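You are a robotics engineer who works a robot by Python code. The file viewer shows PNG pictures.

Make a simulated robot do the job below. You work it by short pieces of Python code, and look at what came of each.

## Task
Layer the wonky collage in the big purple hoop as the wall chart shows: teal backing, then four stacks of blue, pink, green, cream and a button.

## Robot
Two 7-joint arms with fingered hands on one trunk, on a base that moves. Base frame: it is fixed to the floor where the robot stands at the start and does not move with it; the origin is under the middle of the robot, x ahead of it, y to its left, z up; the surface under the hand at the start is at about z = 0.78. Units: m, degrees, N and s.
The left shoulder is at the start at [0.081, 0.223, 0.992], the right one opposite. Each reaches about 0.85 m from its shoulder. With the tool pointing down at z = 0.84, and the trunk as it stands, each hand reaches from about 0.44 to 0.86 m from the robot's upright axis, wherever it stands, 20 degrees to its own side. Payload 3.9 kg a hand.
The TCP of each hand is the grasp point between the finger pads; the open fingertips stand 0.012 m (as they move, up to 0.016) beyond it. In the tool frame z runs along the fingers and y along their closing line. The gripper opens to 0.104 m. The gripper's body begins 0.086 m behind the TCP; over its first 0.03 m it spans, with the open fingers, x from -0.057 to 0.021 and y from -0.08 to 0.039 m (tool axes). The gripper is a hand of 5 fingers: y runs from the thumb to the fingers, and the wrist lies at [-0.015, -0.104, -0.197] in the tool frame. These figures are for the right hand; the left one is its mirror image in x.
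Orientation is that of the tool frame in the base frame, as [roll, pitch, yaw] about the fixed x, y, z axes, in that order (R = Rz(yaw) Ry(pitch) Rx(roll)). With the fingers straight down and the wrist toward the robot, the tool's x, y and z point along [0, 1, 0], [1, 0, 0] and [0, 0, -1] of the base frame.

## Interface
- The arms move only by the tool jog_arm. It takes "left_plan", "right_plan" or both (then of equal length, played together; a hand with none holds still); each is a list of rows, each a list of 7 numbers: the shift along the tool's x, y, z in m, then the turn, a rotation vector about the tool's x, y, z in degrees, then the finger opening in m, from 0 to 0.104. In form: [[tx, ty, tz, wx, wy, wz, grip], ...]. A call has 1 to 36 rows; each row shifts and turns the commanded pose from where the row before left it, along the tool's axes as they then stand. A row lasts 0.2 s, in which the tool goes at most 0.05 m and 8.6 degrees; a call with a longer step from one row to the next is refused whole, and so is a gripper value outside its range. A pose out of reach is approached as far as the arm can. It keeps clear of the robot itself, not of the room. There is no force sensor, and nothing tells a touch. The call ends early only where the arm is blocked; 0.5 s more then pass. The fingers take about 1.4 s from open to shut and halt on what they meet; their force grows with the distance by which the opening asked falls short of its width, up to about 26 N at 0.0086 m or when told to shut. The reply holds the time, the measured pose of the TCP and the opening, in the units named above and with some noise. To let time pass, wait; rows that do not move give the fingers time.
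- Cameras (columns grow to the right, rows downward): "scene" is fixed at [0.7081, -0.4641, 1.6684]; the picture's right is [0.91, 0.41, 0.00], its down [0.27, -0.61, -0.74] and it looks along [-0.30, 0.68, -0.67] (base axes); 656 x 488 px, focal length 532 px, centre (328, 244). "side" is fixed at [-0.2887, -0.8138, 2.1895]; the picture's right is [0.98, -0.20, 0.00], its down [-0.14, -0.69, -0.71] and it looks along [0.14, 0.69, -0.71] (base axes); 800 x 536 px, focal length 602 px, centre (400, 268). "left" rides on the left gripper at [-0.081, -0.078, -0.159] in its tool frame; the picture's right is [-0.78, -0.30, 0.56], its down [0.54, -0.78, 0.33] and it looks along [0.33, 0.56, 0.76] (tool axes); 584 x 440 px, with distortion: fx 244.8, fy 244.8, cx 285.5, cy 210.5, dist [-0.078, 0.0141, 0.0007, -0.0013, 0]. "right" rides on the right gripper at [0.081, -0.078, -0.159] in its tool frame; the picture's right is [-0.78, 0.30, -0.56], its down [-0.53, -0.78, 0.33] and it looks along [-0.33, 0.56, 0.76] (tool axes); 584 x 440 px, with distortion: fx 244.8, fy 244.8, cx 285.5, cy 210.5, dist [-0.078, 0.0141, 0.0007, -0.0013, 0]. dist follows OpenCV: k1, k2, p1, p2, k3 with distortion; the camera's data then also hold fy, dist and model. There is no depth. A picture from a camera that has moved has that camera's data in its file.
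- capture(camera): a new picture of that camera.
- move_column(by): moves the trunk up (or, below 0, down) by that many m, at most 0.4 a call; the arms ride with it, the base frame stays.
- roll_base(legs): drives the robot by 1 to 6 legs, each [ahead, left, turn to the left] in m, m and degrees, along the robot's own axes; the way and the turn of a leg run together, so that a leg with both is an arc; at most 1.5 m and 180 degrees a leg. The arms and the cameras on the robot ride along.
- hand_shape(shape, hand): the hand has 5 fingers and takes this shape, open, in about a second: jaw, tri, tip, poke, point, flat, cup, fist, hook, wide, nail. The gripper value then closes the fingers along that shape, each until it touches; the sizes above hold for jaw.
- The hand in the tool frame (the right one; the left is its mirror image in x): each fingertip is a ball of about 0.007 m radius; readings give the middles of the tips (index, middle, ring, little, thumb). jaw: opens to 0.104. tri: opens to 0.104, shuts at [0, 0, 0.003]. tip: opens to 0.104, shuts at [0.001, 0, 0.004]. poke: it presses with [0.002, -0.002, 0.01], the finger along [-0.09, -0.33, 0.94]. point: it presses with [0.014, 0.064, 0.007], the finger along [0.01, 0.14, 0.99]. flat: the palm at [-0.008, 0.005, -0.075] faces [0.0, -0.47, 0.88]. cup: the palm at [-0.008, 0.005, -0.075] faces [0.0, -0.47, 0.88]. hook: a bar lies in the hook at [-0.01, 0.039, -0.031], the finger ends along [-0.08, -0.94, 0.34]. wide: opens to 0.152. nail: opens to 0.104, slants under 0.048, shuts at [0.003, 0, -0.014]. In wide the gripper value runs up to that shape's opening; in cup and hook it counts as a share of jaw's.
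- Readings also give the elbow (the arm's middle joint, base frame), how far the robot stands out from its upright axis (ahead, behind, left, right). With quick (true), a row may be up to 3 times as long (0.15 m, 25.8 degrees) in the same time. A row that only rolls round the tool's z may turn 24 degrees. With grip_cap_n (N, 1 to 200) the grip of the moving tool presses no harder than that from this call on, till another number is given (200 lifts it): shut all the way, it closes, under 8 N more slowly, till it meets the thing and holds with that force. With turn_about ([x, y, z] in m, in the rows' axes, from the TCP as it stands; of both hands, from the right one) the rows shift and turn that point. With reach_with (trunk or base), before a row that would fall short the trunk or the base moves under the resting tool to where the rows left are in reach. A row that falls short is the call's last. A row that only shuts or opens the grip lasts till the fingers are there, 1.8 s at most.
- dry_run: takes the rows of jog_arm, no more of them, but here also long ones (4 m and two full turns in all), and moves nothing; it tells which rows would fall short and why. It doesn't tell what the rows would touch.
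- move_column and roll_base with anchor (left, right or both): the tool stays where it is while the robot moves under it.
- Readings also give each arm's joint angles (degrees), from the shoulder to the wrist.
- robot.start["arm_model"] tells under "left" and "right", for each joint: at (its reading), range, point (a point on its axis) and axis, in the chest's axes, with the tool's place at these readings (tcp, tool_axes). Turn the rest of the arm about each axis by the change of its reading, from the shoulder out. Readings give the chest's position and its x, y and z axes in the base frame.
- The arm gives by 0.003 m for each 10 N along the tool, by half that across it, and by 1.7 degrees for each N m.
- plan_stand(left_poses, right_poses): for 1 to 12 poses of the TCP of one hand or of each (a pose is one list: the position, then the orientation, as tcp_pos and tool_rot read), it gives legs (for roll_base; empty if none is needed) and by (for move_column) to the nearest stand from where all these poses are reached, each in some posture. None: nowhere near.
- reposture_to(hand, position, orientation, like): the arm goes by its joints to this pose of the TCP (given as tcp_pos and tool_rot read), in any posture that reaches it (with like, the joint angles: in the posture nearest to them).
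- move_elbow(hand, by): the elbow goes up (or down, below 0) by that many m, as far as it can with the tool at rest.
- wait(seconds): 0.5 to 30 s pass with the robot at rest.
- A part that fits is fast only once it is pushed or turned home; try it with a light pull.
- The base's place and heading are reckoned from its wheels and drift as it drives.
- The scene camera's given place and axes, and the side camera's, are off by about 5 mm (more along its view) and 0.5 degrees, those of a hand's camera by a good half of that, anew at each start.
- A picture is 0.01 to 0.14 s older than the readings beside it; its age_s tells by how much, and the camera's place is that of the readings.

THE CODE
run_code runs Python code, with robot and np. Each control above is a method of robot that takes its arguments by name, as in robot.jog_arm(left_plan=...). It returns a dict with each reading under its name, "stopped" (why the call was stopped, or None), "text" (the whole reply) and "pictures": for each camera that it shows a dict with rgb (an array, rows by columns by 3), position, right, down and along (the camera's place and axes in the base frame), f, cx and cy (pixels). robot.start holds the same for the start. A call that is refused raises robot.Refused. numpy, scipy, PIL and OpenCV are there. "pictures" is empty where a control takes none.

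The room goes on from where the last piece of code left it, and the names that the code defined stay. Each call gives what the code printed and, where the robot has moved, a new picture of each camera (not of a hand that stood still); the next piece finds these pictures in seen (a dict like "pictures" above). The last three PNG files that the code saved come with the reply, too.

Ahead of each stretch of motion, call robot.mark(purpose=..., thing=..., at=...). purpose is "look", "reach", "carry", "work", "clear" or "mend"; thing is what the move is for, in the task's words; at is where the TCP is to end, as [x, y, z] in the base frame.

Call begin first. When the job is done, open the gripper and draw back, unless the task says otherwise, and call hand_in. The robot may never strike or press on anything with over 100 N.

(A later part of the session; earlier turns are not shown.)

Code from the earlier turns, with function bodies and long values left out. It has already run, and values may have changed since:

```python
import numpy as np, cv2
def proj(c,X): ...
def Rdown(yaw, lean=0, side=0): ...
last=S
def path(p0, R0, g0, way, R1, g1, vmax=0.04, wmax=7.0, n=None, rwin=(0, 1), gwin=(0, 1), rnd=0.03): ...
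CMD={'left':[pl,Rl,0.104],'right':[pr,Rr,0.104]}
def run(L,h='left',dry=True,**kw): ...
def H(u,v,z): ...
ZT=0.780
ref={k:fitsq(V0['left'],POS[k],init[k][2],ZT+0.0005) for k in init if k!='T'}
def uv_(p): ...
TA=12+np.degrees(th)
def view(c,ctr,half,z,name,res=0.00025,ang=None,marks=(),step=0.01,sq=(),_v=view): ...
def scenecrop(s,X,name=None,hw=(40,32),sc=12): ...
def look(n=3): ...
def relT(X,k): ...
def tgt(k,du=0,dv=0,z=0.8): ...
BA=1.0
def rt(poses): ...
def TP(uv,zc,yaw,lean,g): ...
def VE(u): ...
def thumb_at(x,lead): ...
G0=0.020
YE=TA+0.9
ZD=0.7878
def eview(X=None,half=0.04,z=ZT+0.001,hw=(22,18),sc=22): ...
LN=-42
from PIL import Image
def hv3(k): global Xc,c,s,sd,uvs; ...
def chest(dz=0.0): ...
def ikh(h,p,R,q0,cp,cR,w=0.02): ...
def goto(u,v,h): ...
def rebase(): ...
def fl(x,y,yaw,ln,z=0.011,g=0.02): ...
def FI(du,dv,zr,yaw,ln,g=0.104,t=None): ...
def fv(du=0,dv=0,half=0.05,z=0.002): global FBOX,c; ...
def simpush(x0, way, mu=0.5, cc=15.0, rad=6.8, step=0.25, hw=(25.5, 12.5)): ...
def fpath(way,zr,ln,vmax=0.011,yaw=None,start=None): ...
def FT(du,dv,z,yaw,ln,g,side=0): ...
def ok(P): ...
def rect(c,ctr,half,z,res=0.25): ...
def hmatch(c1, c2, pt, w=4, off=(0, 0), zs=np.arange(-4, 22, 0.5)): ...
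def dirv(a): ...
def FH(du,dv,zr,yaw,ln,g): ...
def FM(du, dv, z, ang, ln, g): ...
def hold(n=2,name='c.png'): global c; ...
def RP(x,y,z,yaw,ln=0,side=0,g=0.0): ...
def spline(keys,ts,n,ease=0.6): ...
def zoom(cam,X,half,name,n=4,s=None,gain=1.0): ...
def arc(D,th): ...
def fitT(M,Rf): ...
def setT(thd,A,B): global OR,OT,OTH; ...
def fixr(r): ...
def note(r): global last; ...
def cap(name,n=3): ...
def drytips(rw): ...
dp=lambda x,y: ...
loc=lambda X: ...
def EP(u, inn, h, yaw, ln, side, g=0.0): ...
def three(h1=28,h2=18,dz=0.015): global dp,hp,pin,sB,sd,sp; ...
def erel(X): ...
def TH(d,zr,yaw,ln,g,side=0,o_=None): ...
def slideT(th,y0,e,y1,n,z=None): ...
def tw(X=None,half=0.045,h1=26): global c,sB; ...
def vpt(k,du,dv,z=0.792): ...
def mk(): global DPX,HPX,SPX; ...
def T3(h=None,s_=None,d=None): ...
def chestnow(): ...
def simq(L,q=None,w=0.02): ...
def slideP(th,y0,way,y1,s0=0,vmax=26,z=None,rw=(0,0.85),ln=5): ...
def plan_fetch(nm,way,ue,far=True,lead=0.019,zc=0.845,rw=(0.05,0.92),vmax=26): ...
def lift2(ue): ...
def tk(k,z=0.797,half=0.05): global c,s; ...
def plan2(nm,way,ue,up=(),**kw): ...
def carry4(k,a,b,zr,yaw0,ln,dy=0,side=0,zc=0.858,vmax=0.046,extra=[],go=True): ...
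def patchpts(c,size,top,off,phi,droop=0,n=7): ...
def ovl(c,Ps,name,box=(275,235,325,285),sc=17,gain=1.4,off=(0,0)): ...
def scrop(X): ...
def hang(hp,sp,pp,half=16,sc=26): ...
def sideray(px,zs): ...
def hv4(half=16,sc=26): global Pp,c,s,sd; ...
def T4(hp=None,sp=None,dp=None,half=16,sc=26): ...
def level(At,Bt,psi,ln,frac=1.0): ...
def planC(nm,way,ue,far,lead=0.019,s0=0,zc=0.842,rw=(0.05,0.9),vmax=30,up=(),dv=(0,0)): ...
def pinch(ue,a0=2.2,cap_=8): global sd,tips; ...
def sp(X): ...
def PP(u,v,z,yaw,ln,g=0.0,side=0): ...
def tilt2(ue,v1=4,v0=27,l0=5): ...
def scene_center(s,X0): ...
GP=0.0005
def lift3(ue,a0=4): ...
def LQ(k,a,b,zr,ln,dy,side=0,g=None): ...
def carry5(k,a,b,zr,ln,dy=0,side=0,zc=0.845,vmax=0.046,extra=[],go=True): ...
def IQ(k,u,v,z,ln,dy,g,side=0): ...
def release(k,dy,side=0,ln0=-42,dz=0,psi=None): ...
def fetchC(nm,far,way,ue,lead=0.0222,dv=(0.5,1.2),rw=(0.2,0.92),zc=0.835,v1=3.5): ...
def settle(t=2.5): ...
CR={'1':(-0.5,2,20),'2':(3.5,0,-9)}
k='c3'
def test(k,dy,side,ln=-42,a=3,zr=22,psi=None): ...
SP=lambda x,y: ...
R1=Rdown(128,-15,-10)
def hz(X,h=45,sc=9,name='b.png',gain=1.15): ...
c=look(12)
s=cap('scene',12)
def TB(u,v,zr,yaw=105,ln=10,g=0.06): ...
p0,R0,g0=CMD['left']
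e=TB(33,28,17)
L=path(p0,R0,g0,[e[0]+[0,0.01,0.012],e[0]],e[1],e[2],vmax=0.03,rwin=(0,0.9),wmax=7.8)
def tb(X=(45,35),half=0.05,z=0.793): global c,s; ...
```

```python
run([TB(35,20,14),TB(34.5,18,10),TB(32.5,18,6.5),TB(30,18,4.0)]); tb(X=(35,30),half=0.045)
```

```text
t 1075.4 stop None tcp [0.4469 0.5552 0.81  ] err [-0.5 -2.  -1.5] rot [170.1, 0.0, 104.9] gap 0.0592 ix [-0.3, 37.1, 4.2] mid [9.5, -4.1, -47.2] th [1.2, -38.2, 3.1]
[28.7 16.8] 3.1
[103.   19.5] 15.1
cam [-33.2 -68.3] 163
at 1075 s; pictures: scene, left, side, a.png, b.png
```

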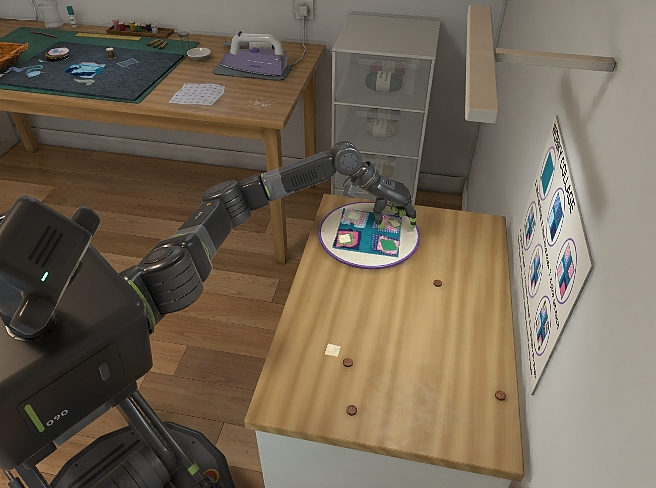

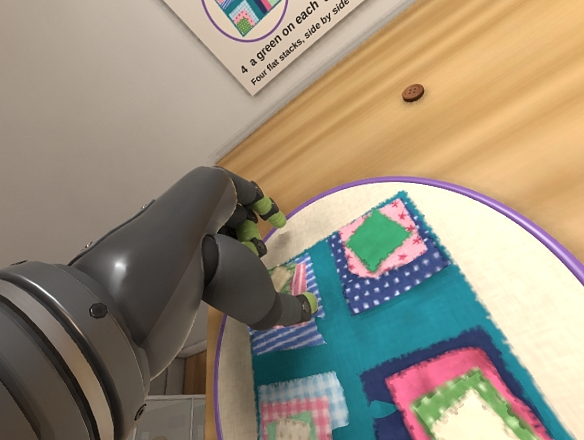

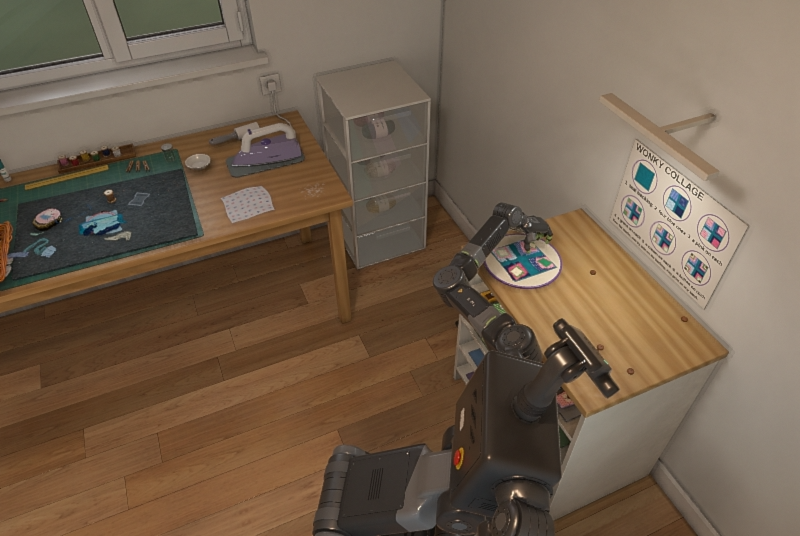

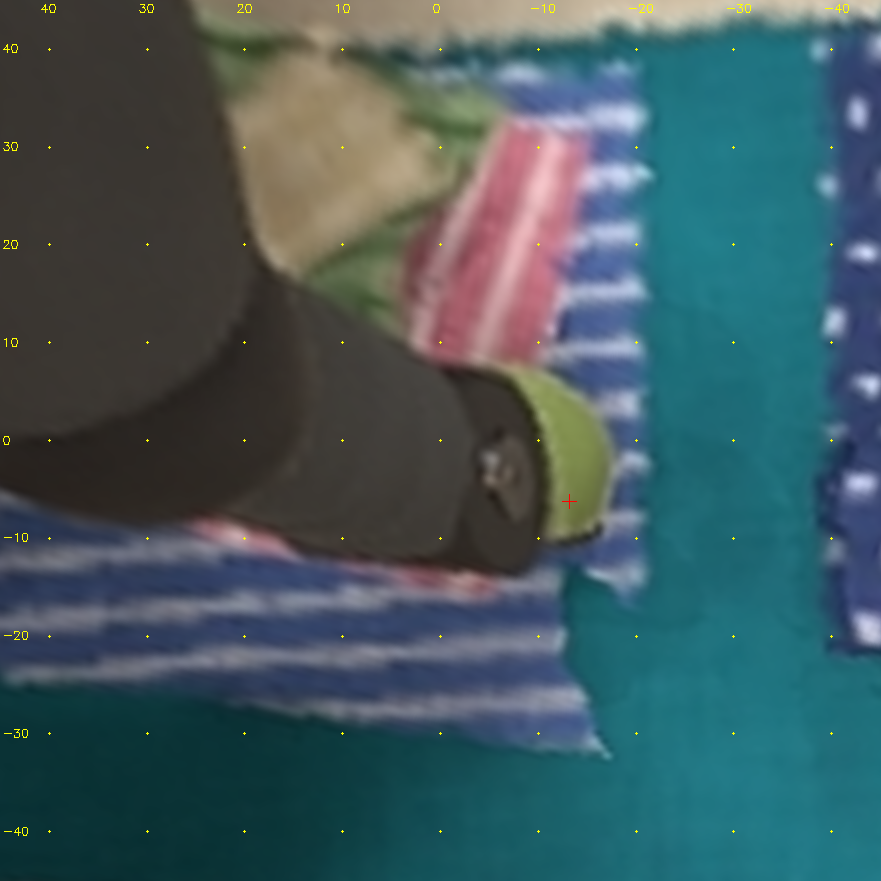

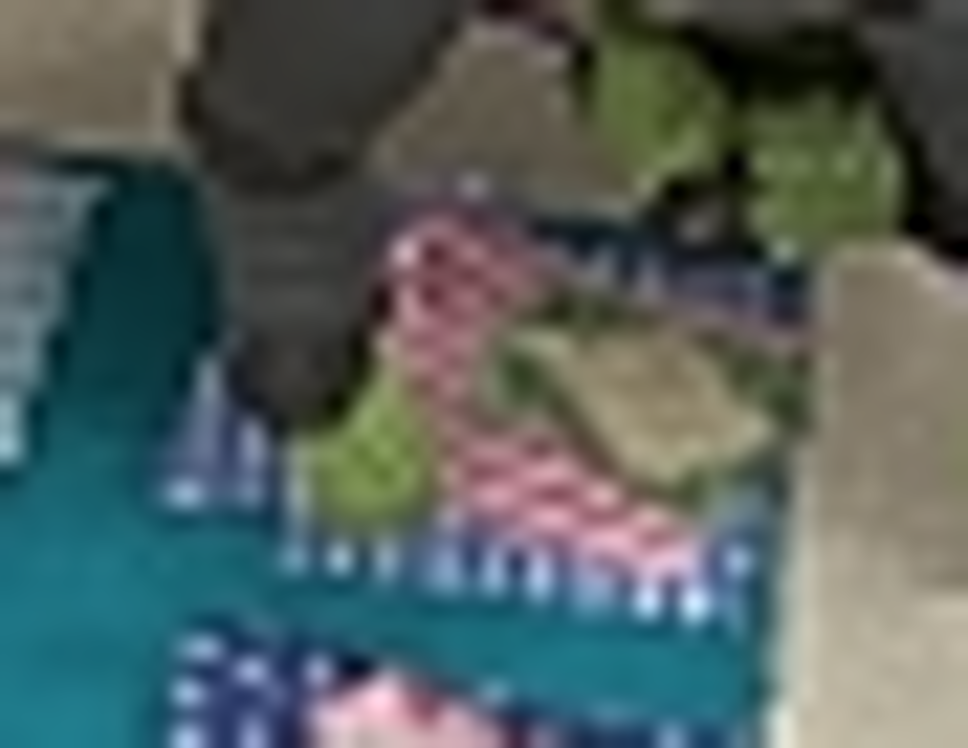

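```python
L=[TB(30,18,11),TB(29,14,22),TB(26,4,32)]
robot.mark(purpose='clear',thing='third stack',at=[float(x) for x in L[-1][0]])
run(L); tb(X=(42,42),half=0.047)
```

```text
t 1076.5 stop None tcp [0.4481 0.5411 0.8373] err [ 1.8 -1.6 -2.2] rot [170.2, 0.0, 104.9] gap 0.0592 ix [-0.3, 37.1, 4.2] mid [9.5, -4.1, -47.2] th [1.2, -38.2, 3.1]
[26.5  3.8] 29.7
[100.8   6.4] 41.6
cam [-35.2 -81.4] 190
at 1076 s; pictures: scene, left, side, a.png, b.png
```

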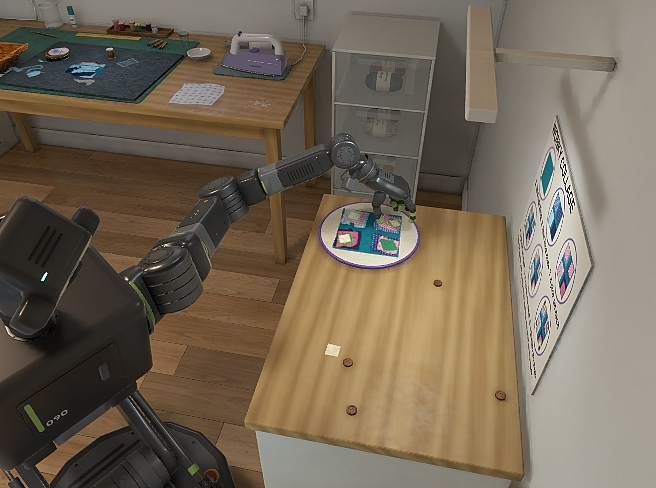

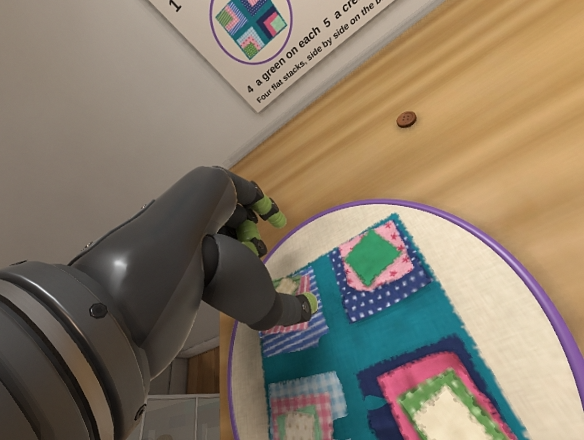

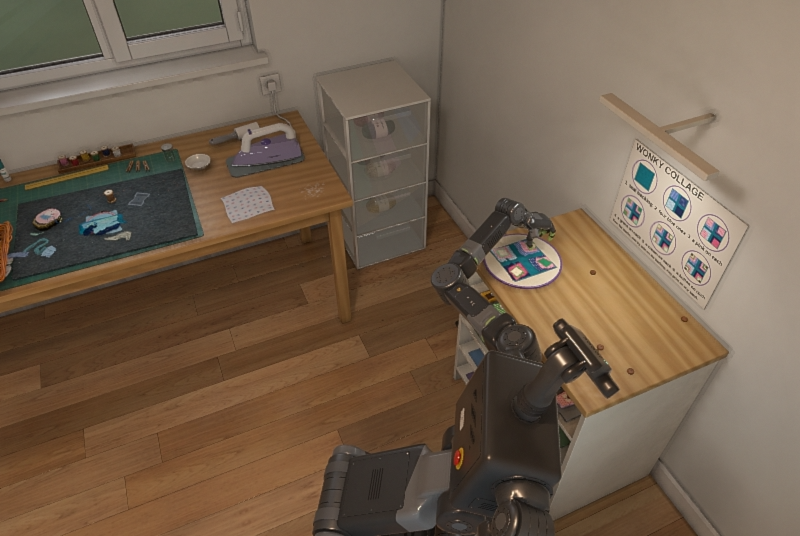

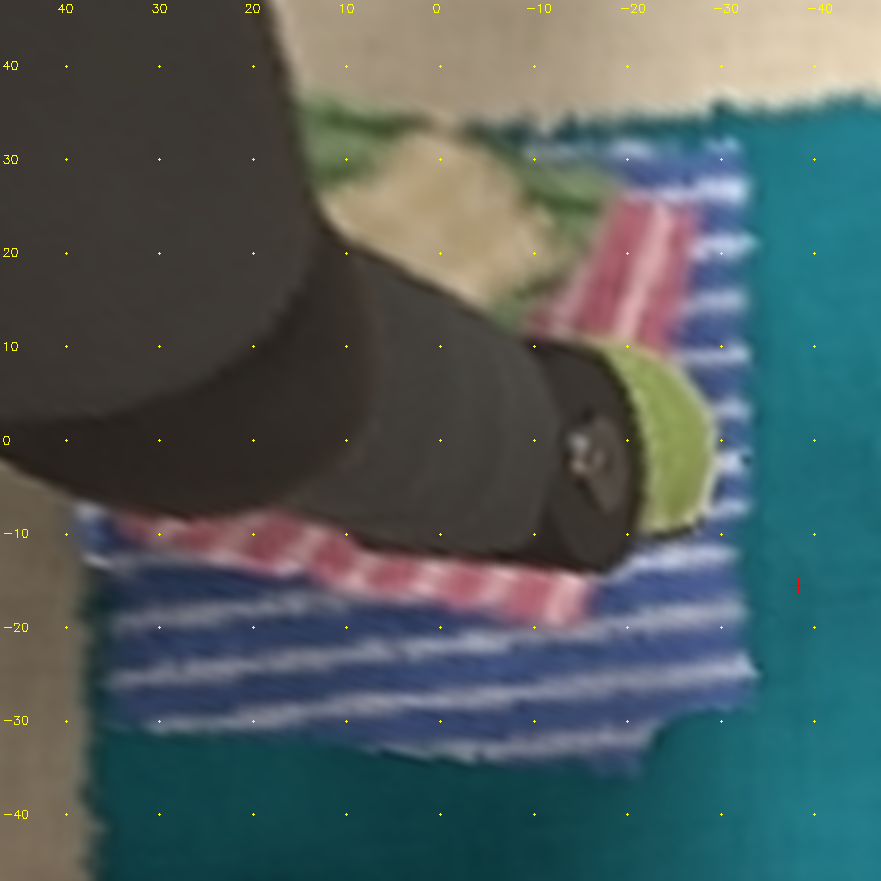

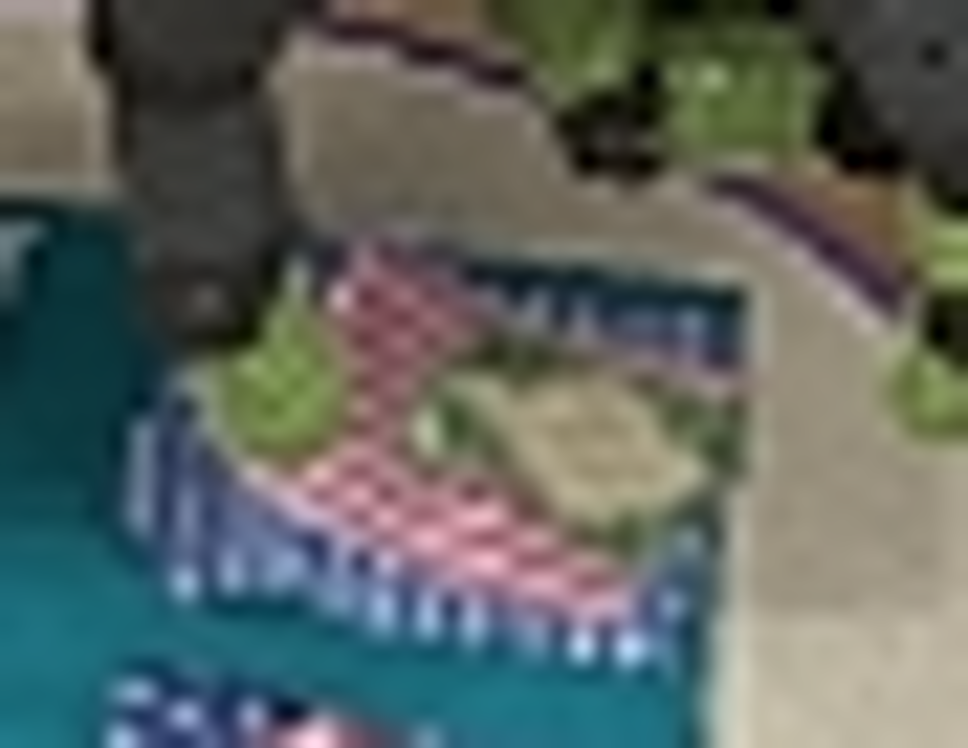

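```python
CR['3']=(-1.5,-3.5,-48)
ue=-18
A,B,C,D=fetchC('c3',False,[],ue,dv=(-1.0,0.8),zc=0.84)
print(len(A),len(C),rt(A),[x[2][0] for x in simq(A)])
if min(x[2][0] for x in simq(A))>55:
    robot.mark(purpose='reach',thing='cream patch for the fourth stack',at=[float(x) for x in B[-1][0]])
    run(A); XT=np.r_[ref['c3'][:2],ZT]; tw(XT,half=0.035,h1=18)
```

```text
19 8 OK [105, 105, 103, 102, 99, 96, 93, 89, 86, 82, 79, 76, 73, 71, 70, 69, 73, 76, 78]
t 1080.8 stop None tcp [0.4464 0.142  0.7973] err [-0.6 -1.4 -1.2] rot [175.1, 0.0, 10.2] gap 0.0207 ix [-0.1, 17.0, 4.1] mid [8.7, -3.0, -48.1] th [0.3, -18.0, 3.1]
ctr [ -16.7 -377. ] index [ -1.6 -25.5] 7.4 thumb [-0.2  9.5] 5.4 cam [-79.1  84.5] 169
at 1081 s; pictures: scene, left, side, a.png, b.png
```

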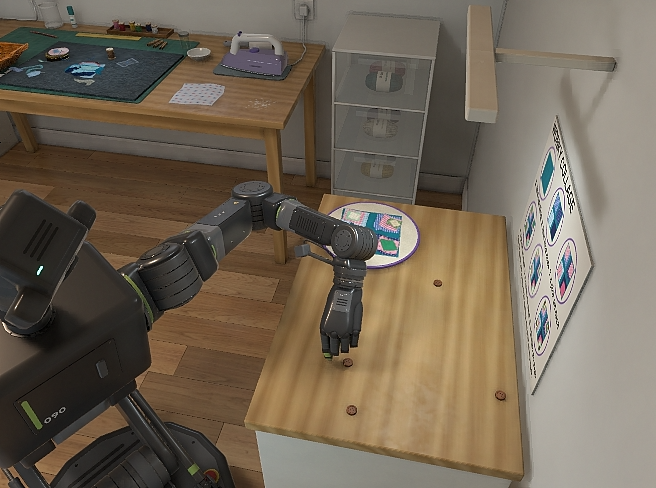

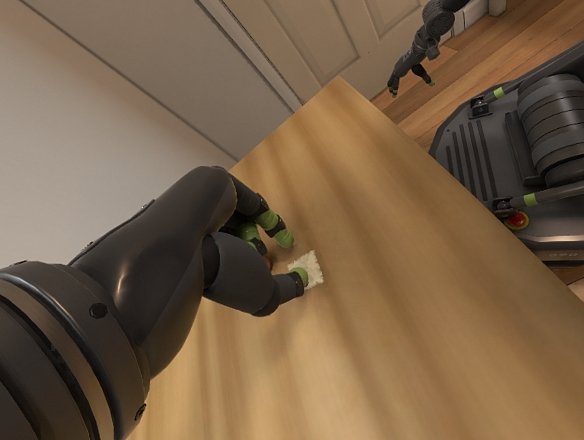

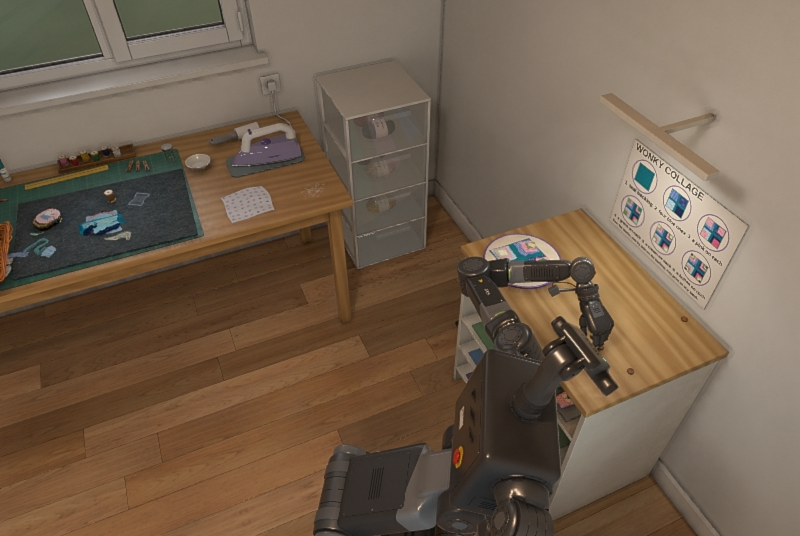

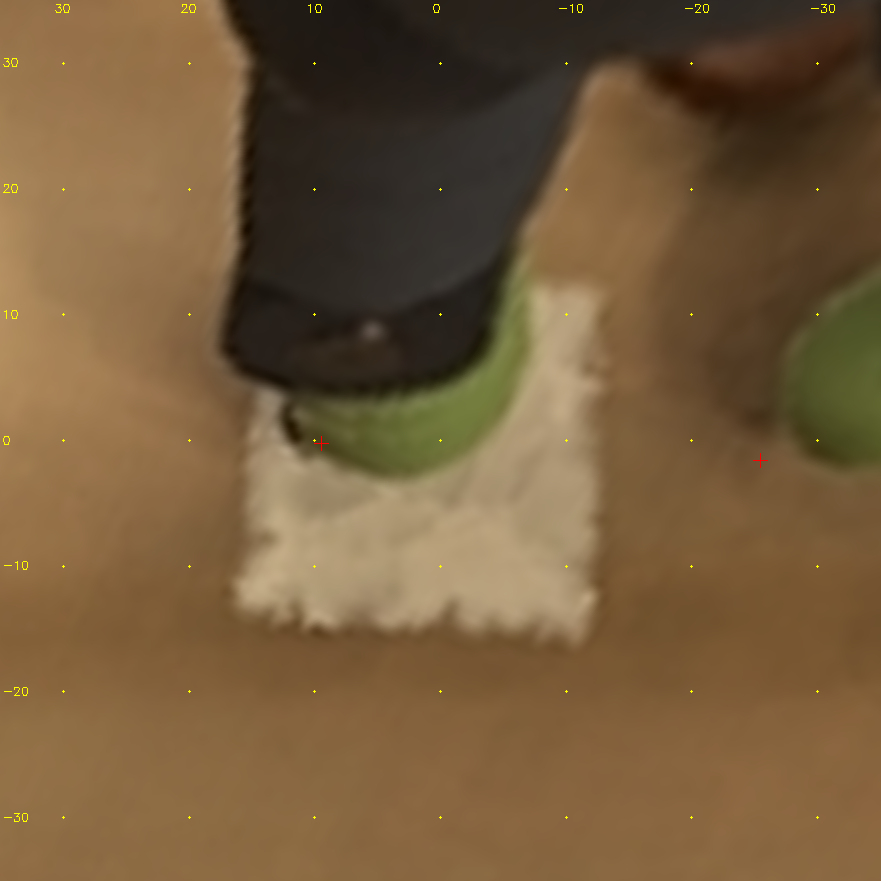

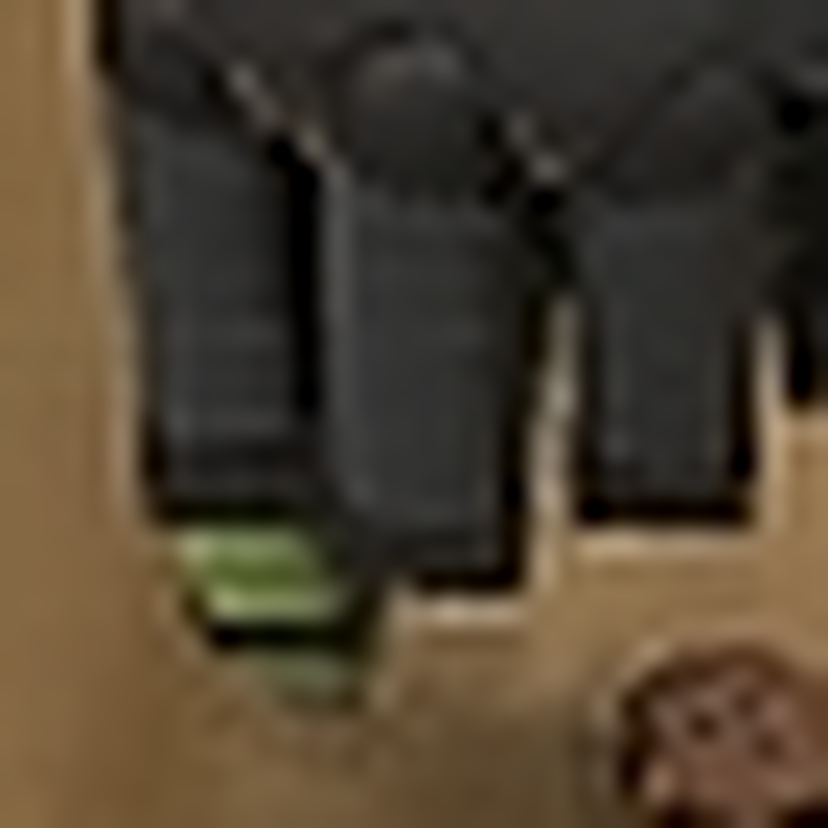

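```python
x=np.array(ref['c3'],float); th=thumb_at(x,0.0222)+(-1.7,1.2); ue=-19
B=[TH((0,0),z,x[2],5,G0,o_=th) for z in (3,0.8,0.8)]
C=slideP(th,x[2],[(ue,VE(ue)+27)],YE,0,rw=(0.1,0.92),vmax=27); D=tilt2(ue,3.5)
robot.mark(purpose='work',thing='cream patch, slid to the table edge',at=[float(x) for x in D[-1][0]])
run(B+C+D); c,s=eview(half=0.035)
```

```text
t 1084.9 stop None tcp [ 0.485  -0.0491  0.7766] err [-0.2 -4.5 -1.6] rot [-137.9, 0.2, 12.5] gap 0.0203 ix [-0.1, 17.0, 4.1] mid [8.8, -3.1, -46.3] th [-0.3, -19.5, 2.5]
thumb [ -20.3 -563.8] in from edge 1.3 z 8.3 | index [ -19.8 -589.8] -17.4
at 1085 s; pictures: scene, left, side, a.png, b.png
```

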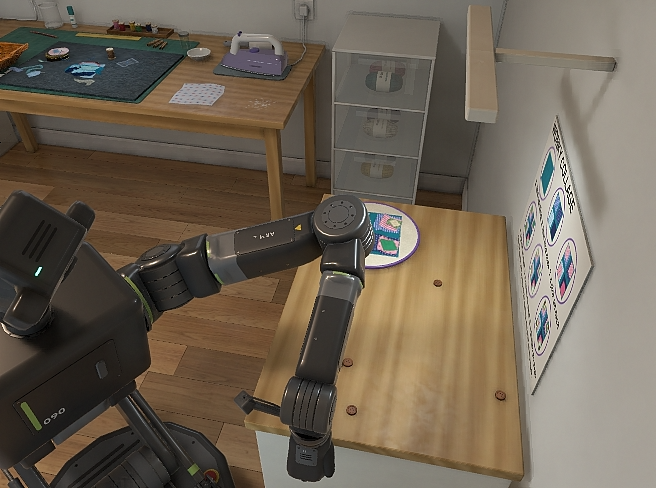

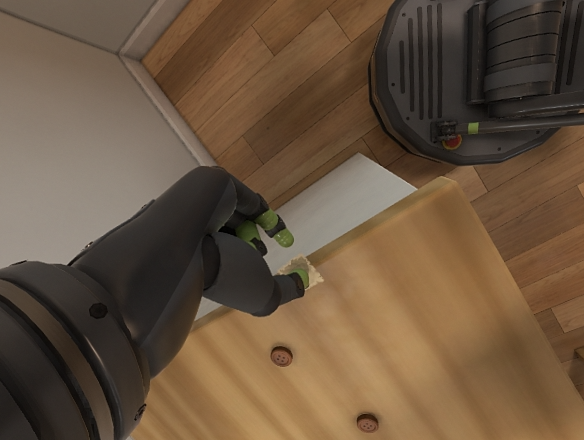

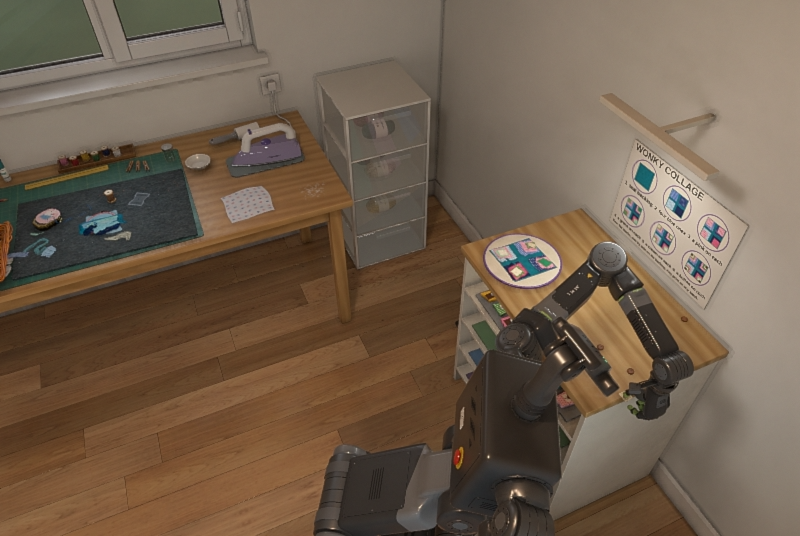

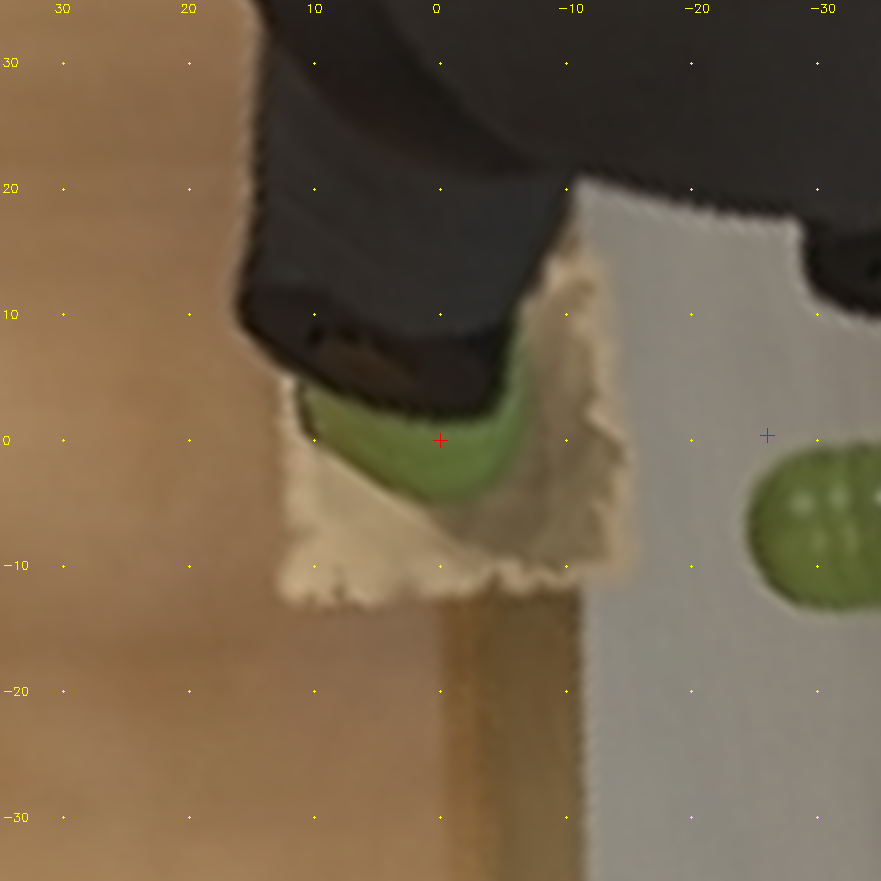

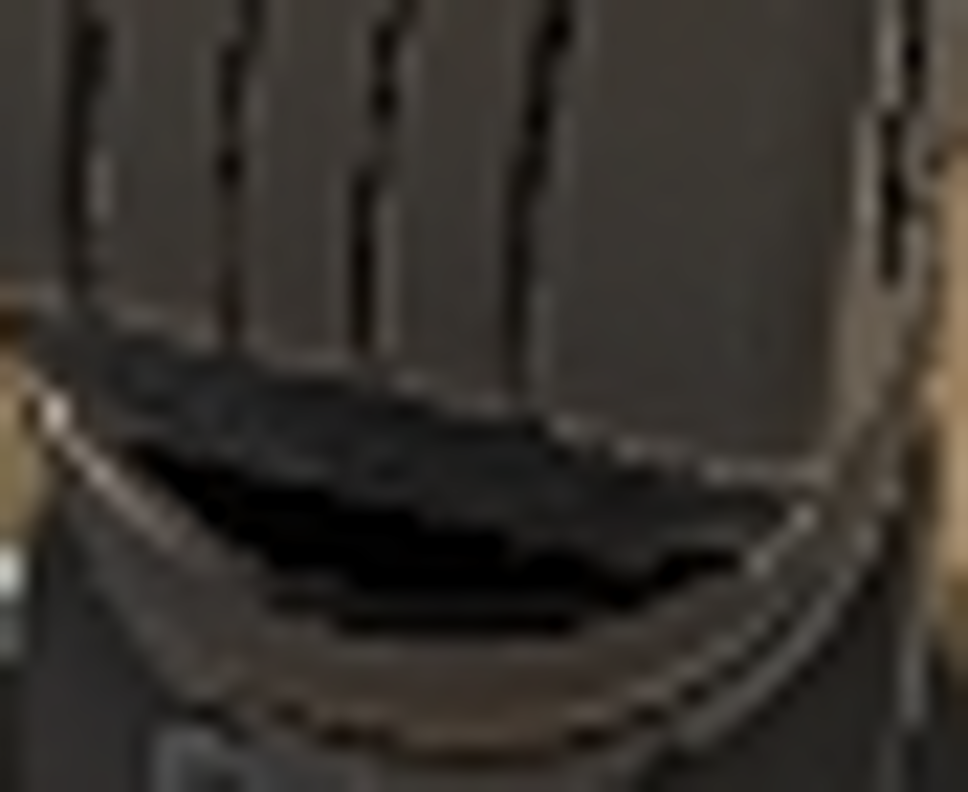

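```python
k='c4'
L=[TP((ue,VE(ue)+3.5),ZD,YE,LN,g) for g in (0.014,0.007,GP,GP)]
robot.mark(purpose='reach',thing='cream patch for the fourth stack',at=[float(x) for x in L[-1][0]])
run(L,grip_cap_n=4); settle(2.0); hold(4,'a.png')
T=np.array(last['left_fingertips']); dT=np.linalg.norm(T[0]-T[4])*1000
if dT<15.5:
    robot.mark(purpose='carry',thing='cream patch for the fourth stack',at=[float(x) for x in LQ(k,-4,0,33,-42,15)[0]])
    run(lift3(ue)); hold(4)
```

```text
t 1086.2 stop None tcp [ 0.4844 -0.0407  0.7829] err [ 0.8 -3.2 -1.8] rot [-138.0, 0.1, 12.5] gap 0.0053 ix [-0.8, 9.4, 3.9] mid [9.7, -4.0, -47.3] th [0.5, -11.9, 2.7]
t 1088.2 stop None tcp [ 0.4853 -0.041   0.7834] err [ 1.7 -3.5 -1.3] rot [-137.9, 0.0, 12.4] gap 0.0002 ix [-1.9, 2.2, 4.2] mid [9.0, -3.3, -54.7] th [0.2, -10.9, 3.8]
tip distance 13.273281433014219
t 1092.8 stop None tcp [ 0.4794 -0.0199  0.8156] err [-0.1 -2.5 -3.1] rot [-138.0, 0.0, 12.3] gap 0.0002 ix [-2.4, 4.4, 3.9] mid [9.0, -3.3, -54.7] th [-0.2, -9.8, 3.7]
at 1095 s; pictures: scene, left, side, a.png, c.png
```

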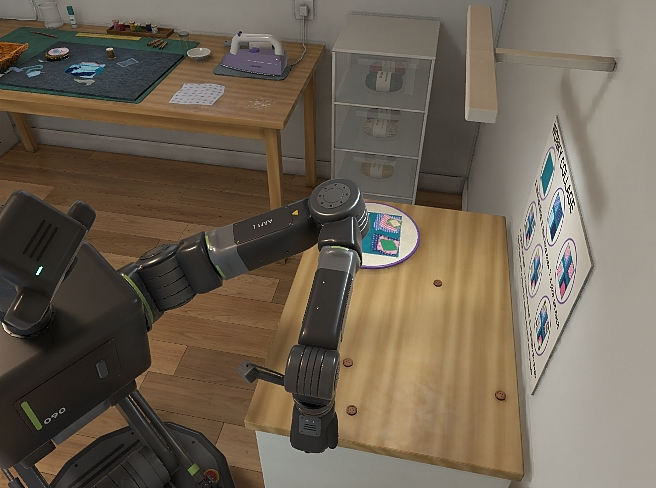

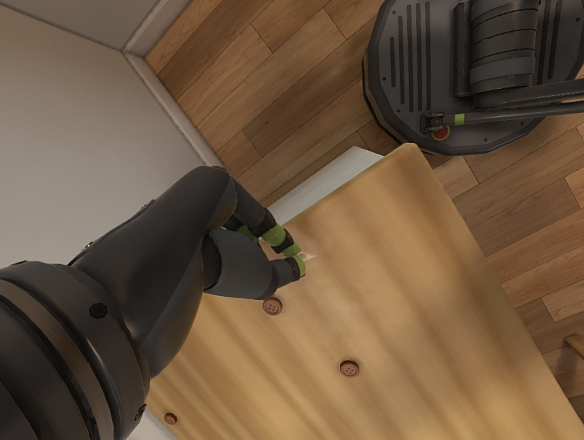

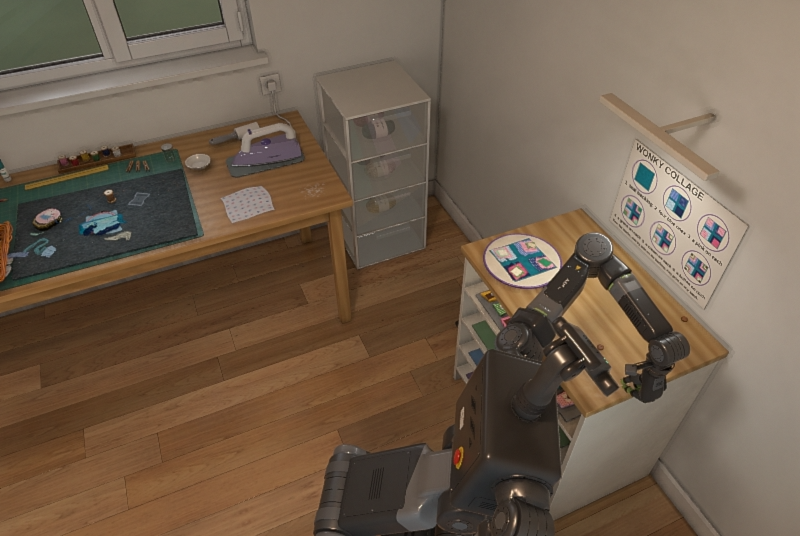

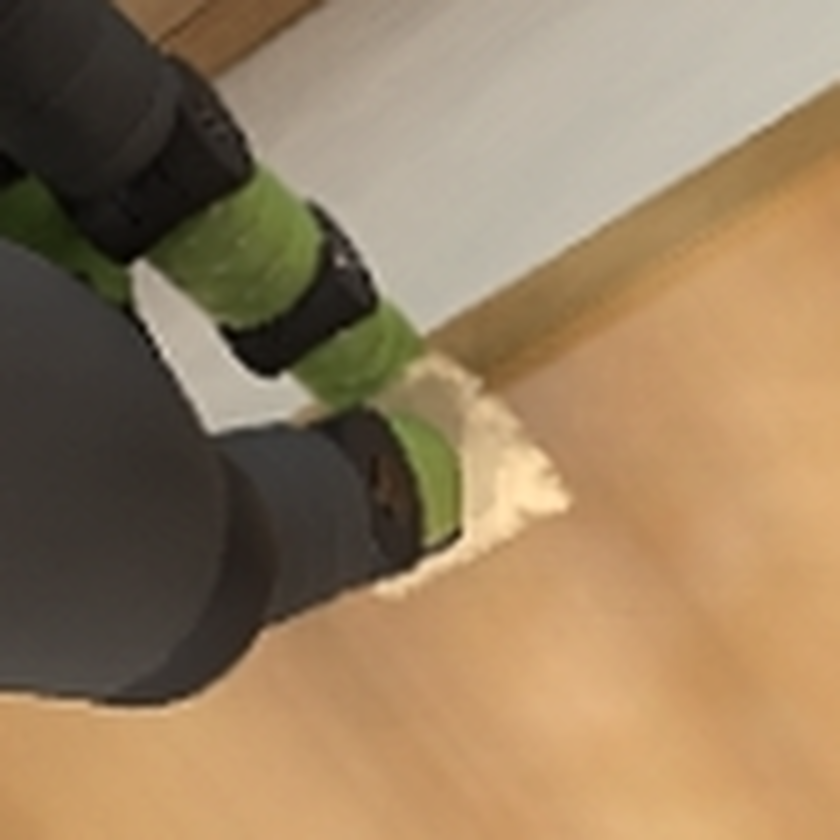

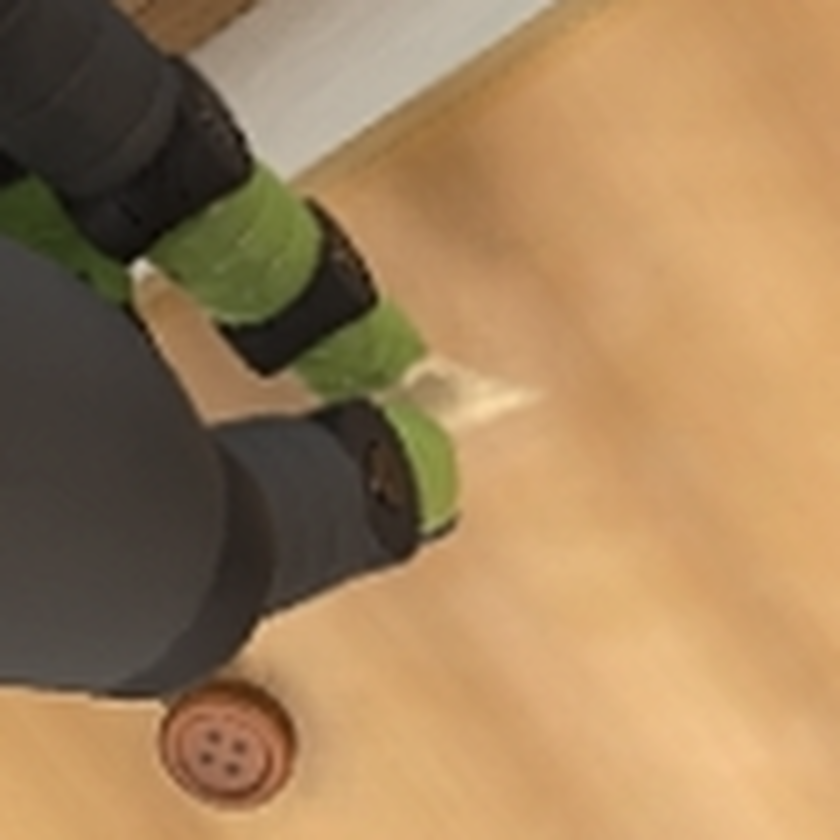

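```python
PIN=(c['tips'][0]+c['tips'][4])/2; print(PIN)
old=list(CMD['left']); ok=None
for dy,sdt in ((16,0),(16,4),(10,2),(16,8),(8,8)):
    r_=test(k,dy,sdt,a=6,psi=20); print(dy,sdt,r_[:120])
    if r_=='OK': ok=(dy,sdt); break
if ok:
    carry5(k,-3,0,35,-42,dy,sdt,vmax=0.042); hv3(k)
```

```text
[-0.0013 -0.0027  0.0038]
16 0 OK
26 OK
t 1106.7 stop None tcp [0.4547 0.4902 0.8251] err [ 1.5 -2.2 -1.9] rot [-138.0, 0.1, 118.6] gap 0.0002 ix [-2.4, 4.4, 3.9] mid [9.0, -3.3, -54.7] th [-0.2, -9.8, 3.7]
tcp rel [ 2.2  0.5 34.9] [111.8, 97.2, -82.4, 47.0, 78.5, -105.2, -4.0]
pinch [-1.8 -2.1 33.9]
at 1114 s; pictures: scene, left, side, a.png, c.png, b.png
```

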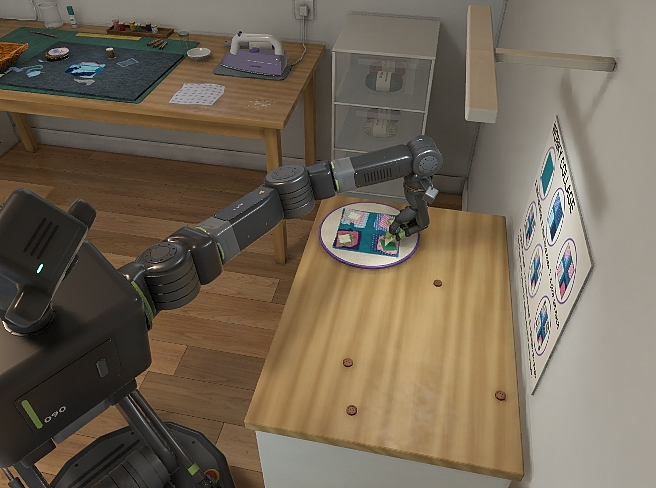

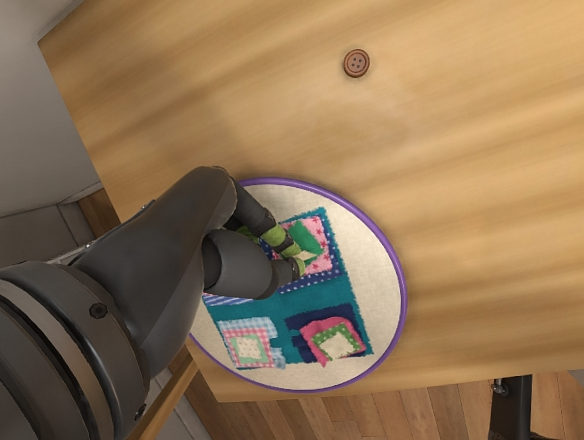

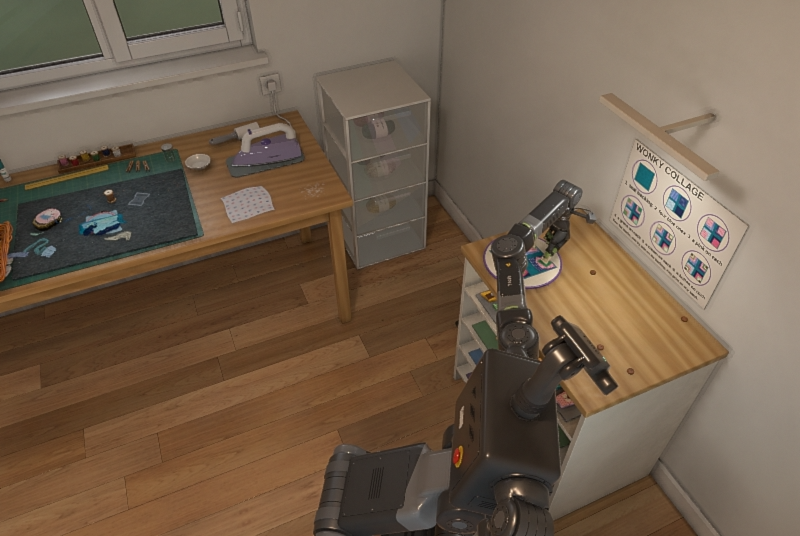

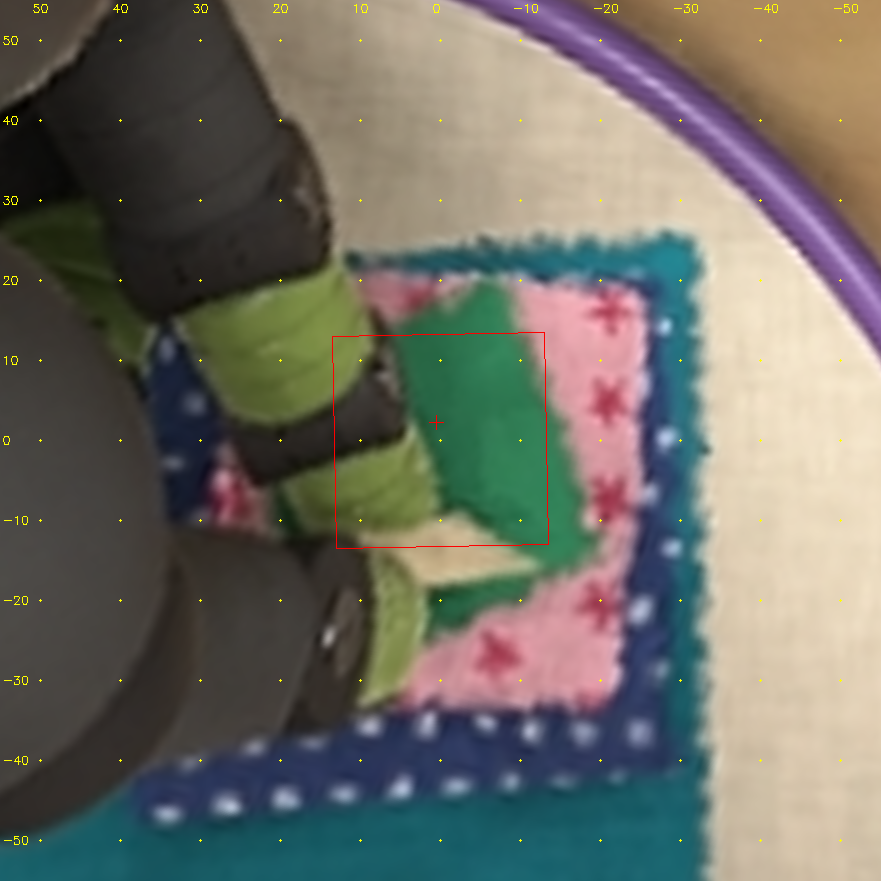

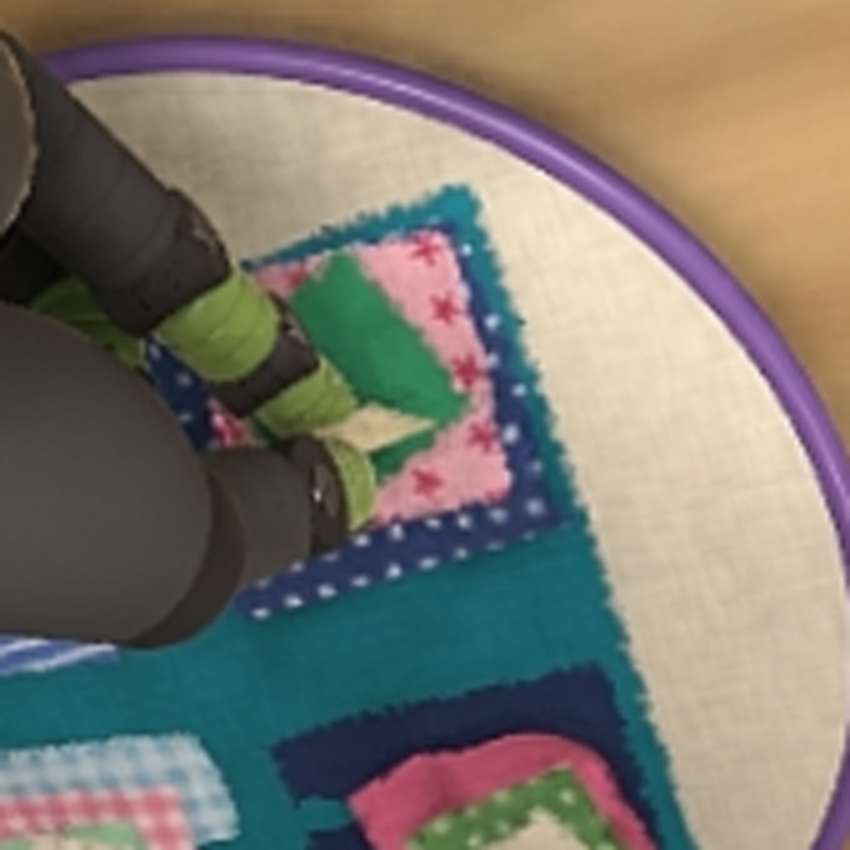

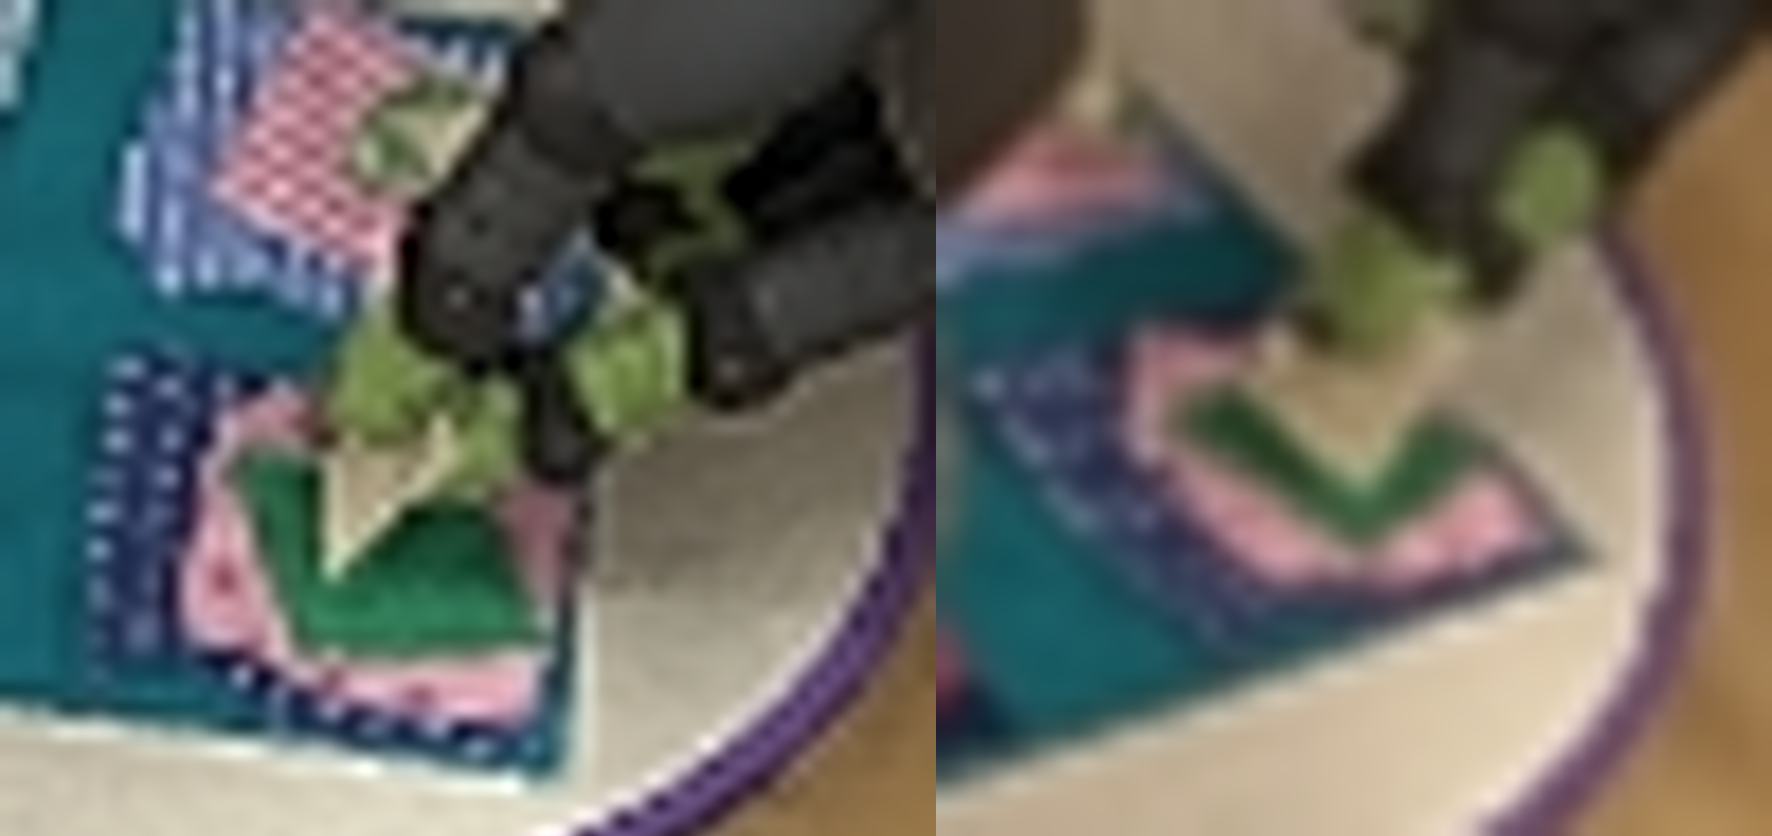

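```python
mk()
print('A',T3((-15.5,-13.5),(332,582),(1362,485)))
print('B',T3((-8.5,-2),(445,415),(1465,320)))
print('F',T3(None,(322,445),(1245,370)))
print('g near-right',T3((-14,-20.5),(305,662),(1365,548)))
print('g far-right',T3((20.5,-7),(545,635),(1505,455)))
print('g near-left',T3(None,(228,455),(1170,410)))
print(relT(c['position'],k),[relT(c['tcp']+c['R']@c['tips'][i],k) for i in (0,4)])
```

```text
A ([-9.3, -16.3, 13.6], [[-0.5, -0.8], [-0.2, -0.6], [0.2, 0.4]])
B ([5.3, -12.6, 40.0], [[-0.4, 2.3], [0.6, 0.3], [0.1, 0.1]])
F ([-13.1, 11.0, 14.0], [[0.3, -0.6], [0.0, 0.5]])
g near-right ([-11.1, -21.8, 5.0], [[0.1, -1.3], [-0.1, -1.0], [0.0, 0.6]])
g far-right ([21.2, -8.5, 2.3], [[1.1, -0.7], [0.4, -0.4], [-0.3, 0.1]])
g near-left ([-25.7, 10.7, 10.4], [[0.3, -0.7], [0.0, 0.5]])
[ 72.5 -62.1 204.8] [array([ 3.6, -1.6, 29.1]), array([-7.1, -2.6, 38.7])]
at 1114 s; pictures: none, as the robot has not moved
```

```python
dy=20
run([LQ(k,-8.5,0,31,-42,18),LQ(k,-8.8,0.2,27.5,-42,dy),LQ(k,-5,1.2,24.8,-42,dy),LQ(k,-1,2.3,22.5,-42,dy)]); hv3(k)
```

```text
t 1120.1 stop None tcp [0.4545 0.4931 0.8121] err [ 0.1 -2.2 -2.4] rot [-138.0, 0.2, 122.6] gap 0.0002 ix [-2.4, 4.4, 3.9] mid [9.0, -3.3, -54.7] th [-0.2, -9.8, 3.7]
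tcp rel [ 2.9  2.5 21.3] [110.9, 97.3, -85.0, 45.5, 81.2, -102.6, -1.1]
pinch [-0.9 -0.3 20.3]
at 1128 s; pictures: scene, left, side, a.png, c.png, b.png
```

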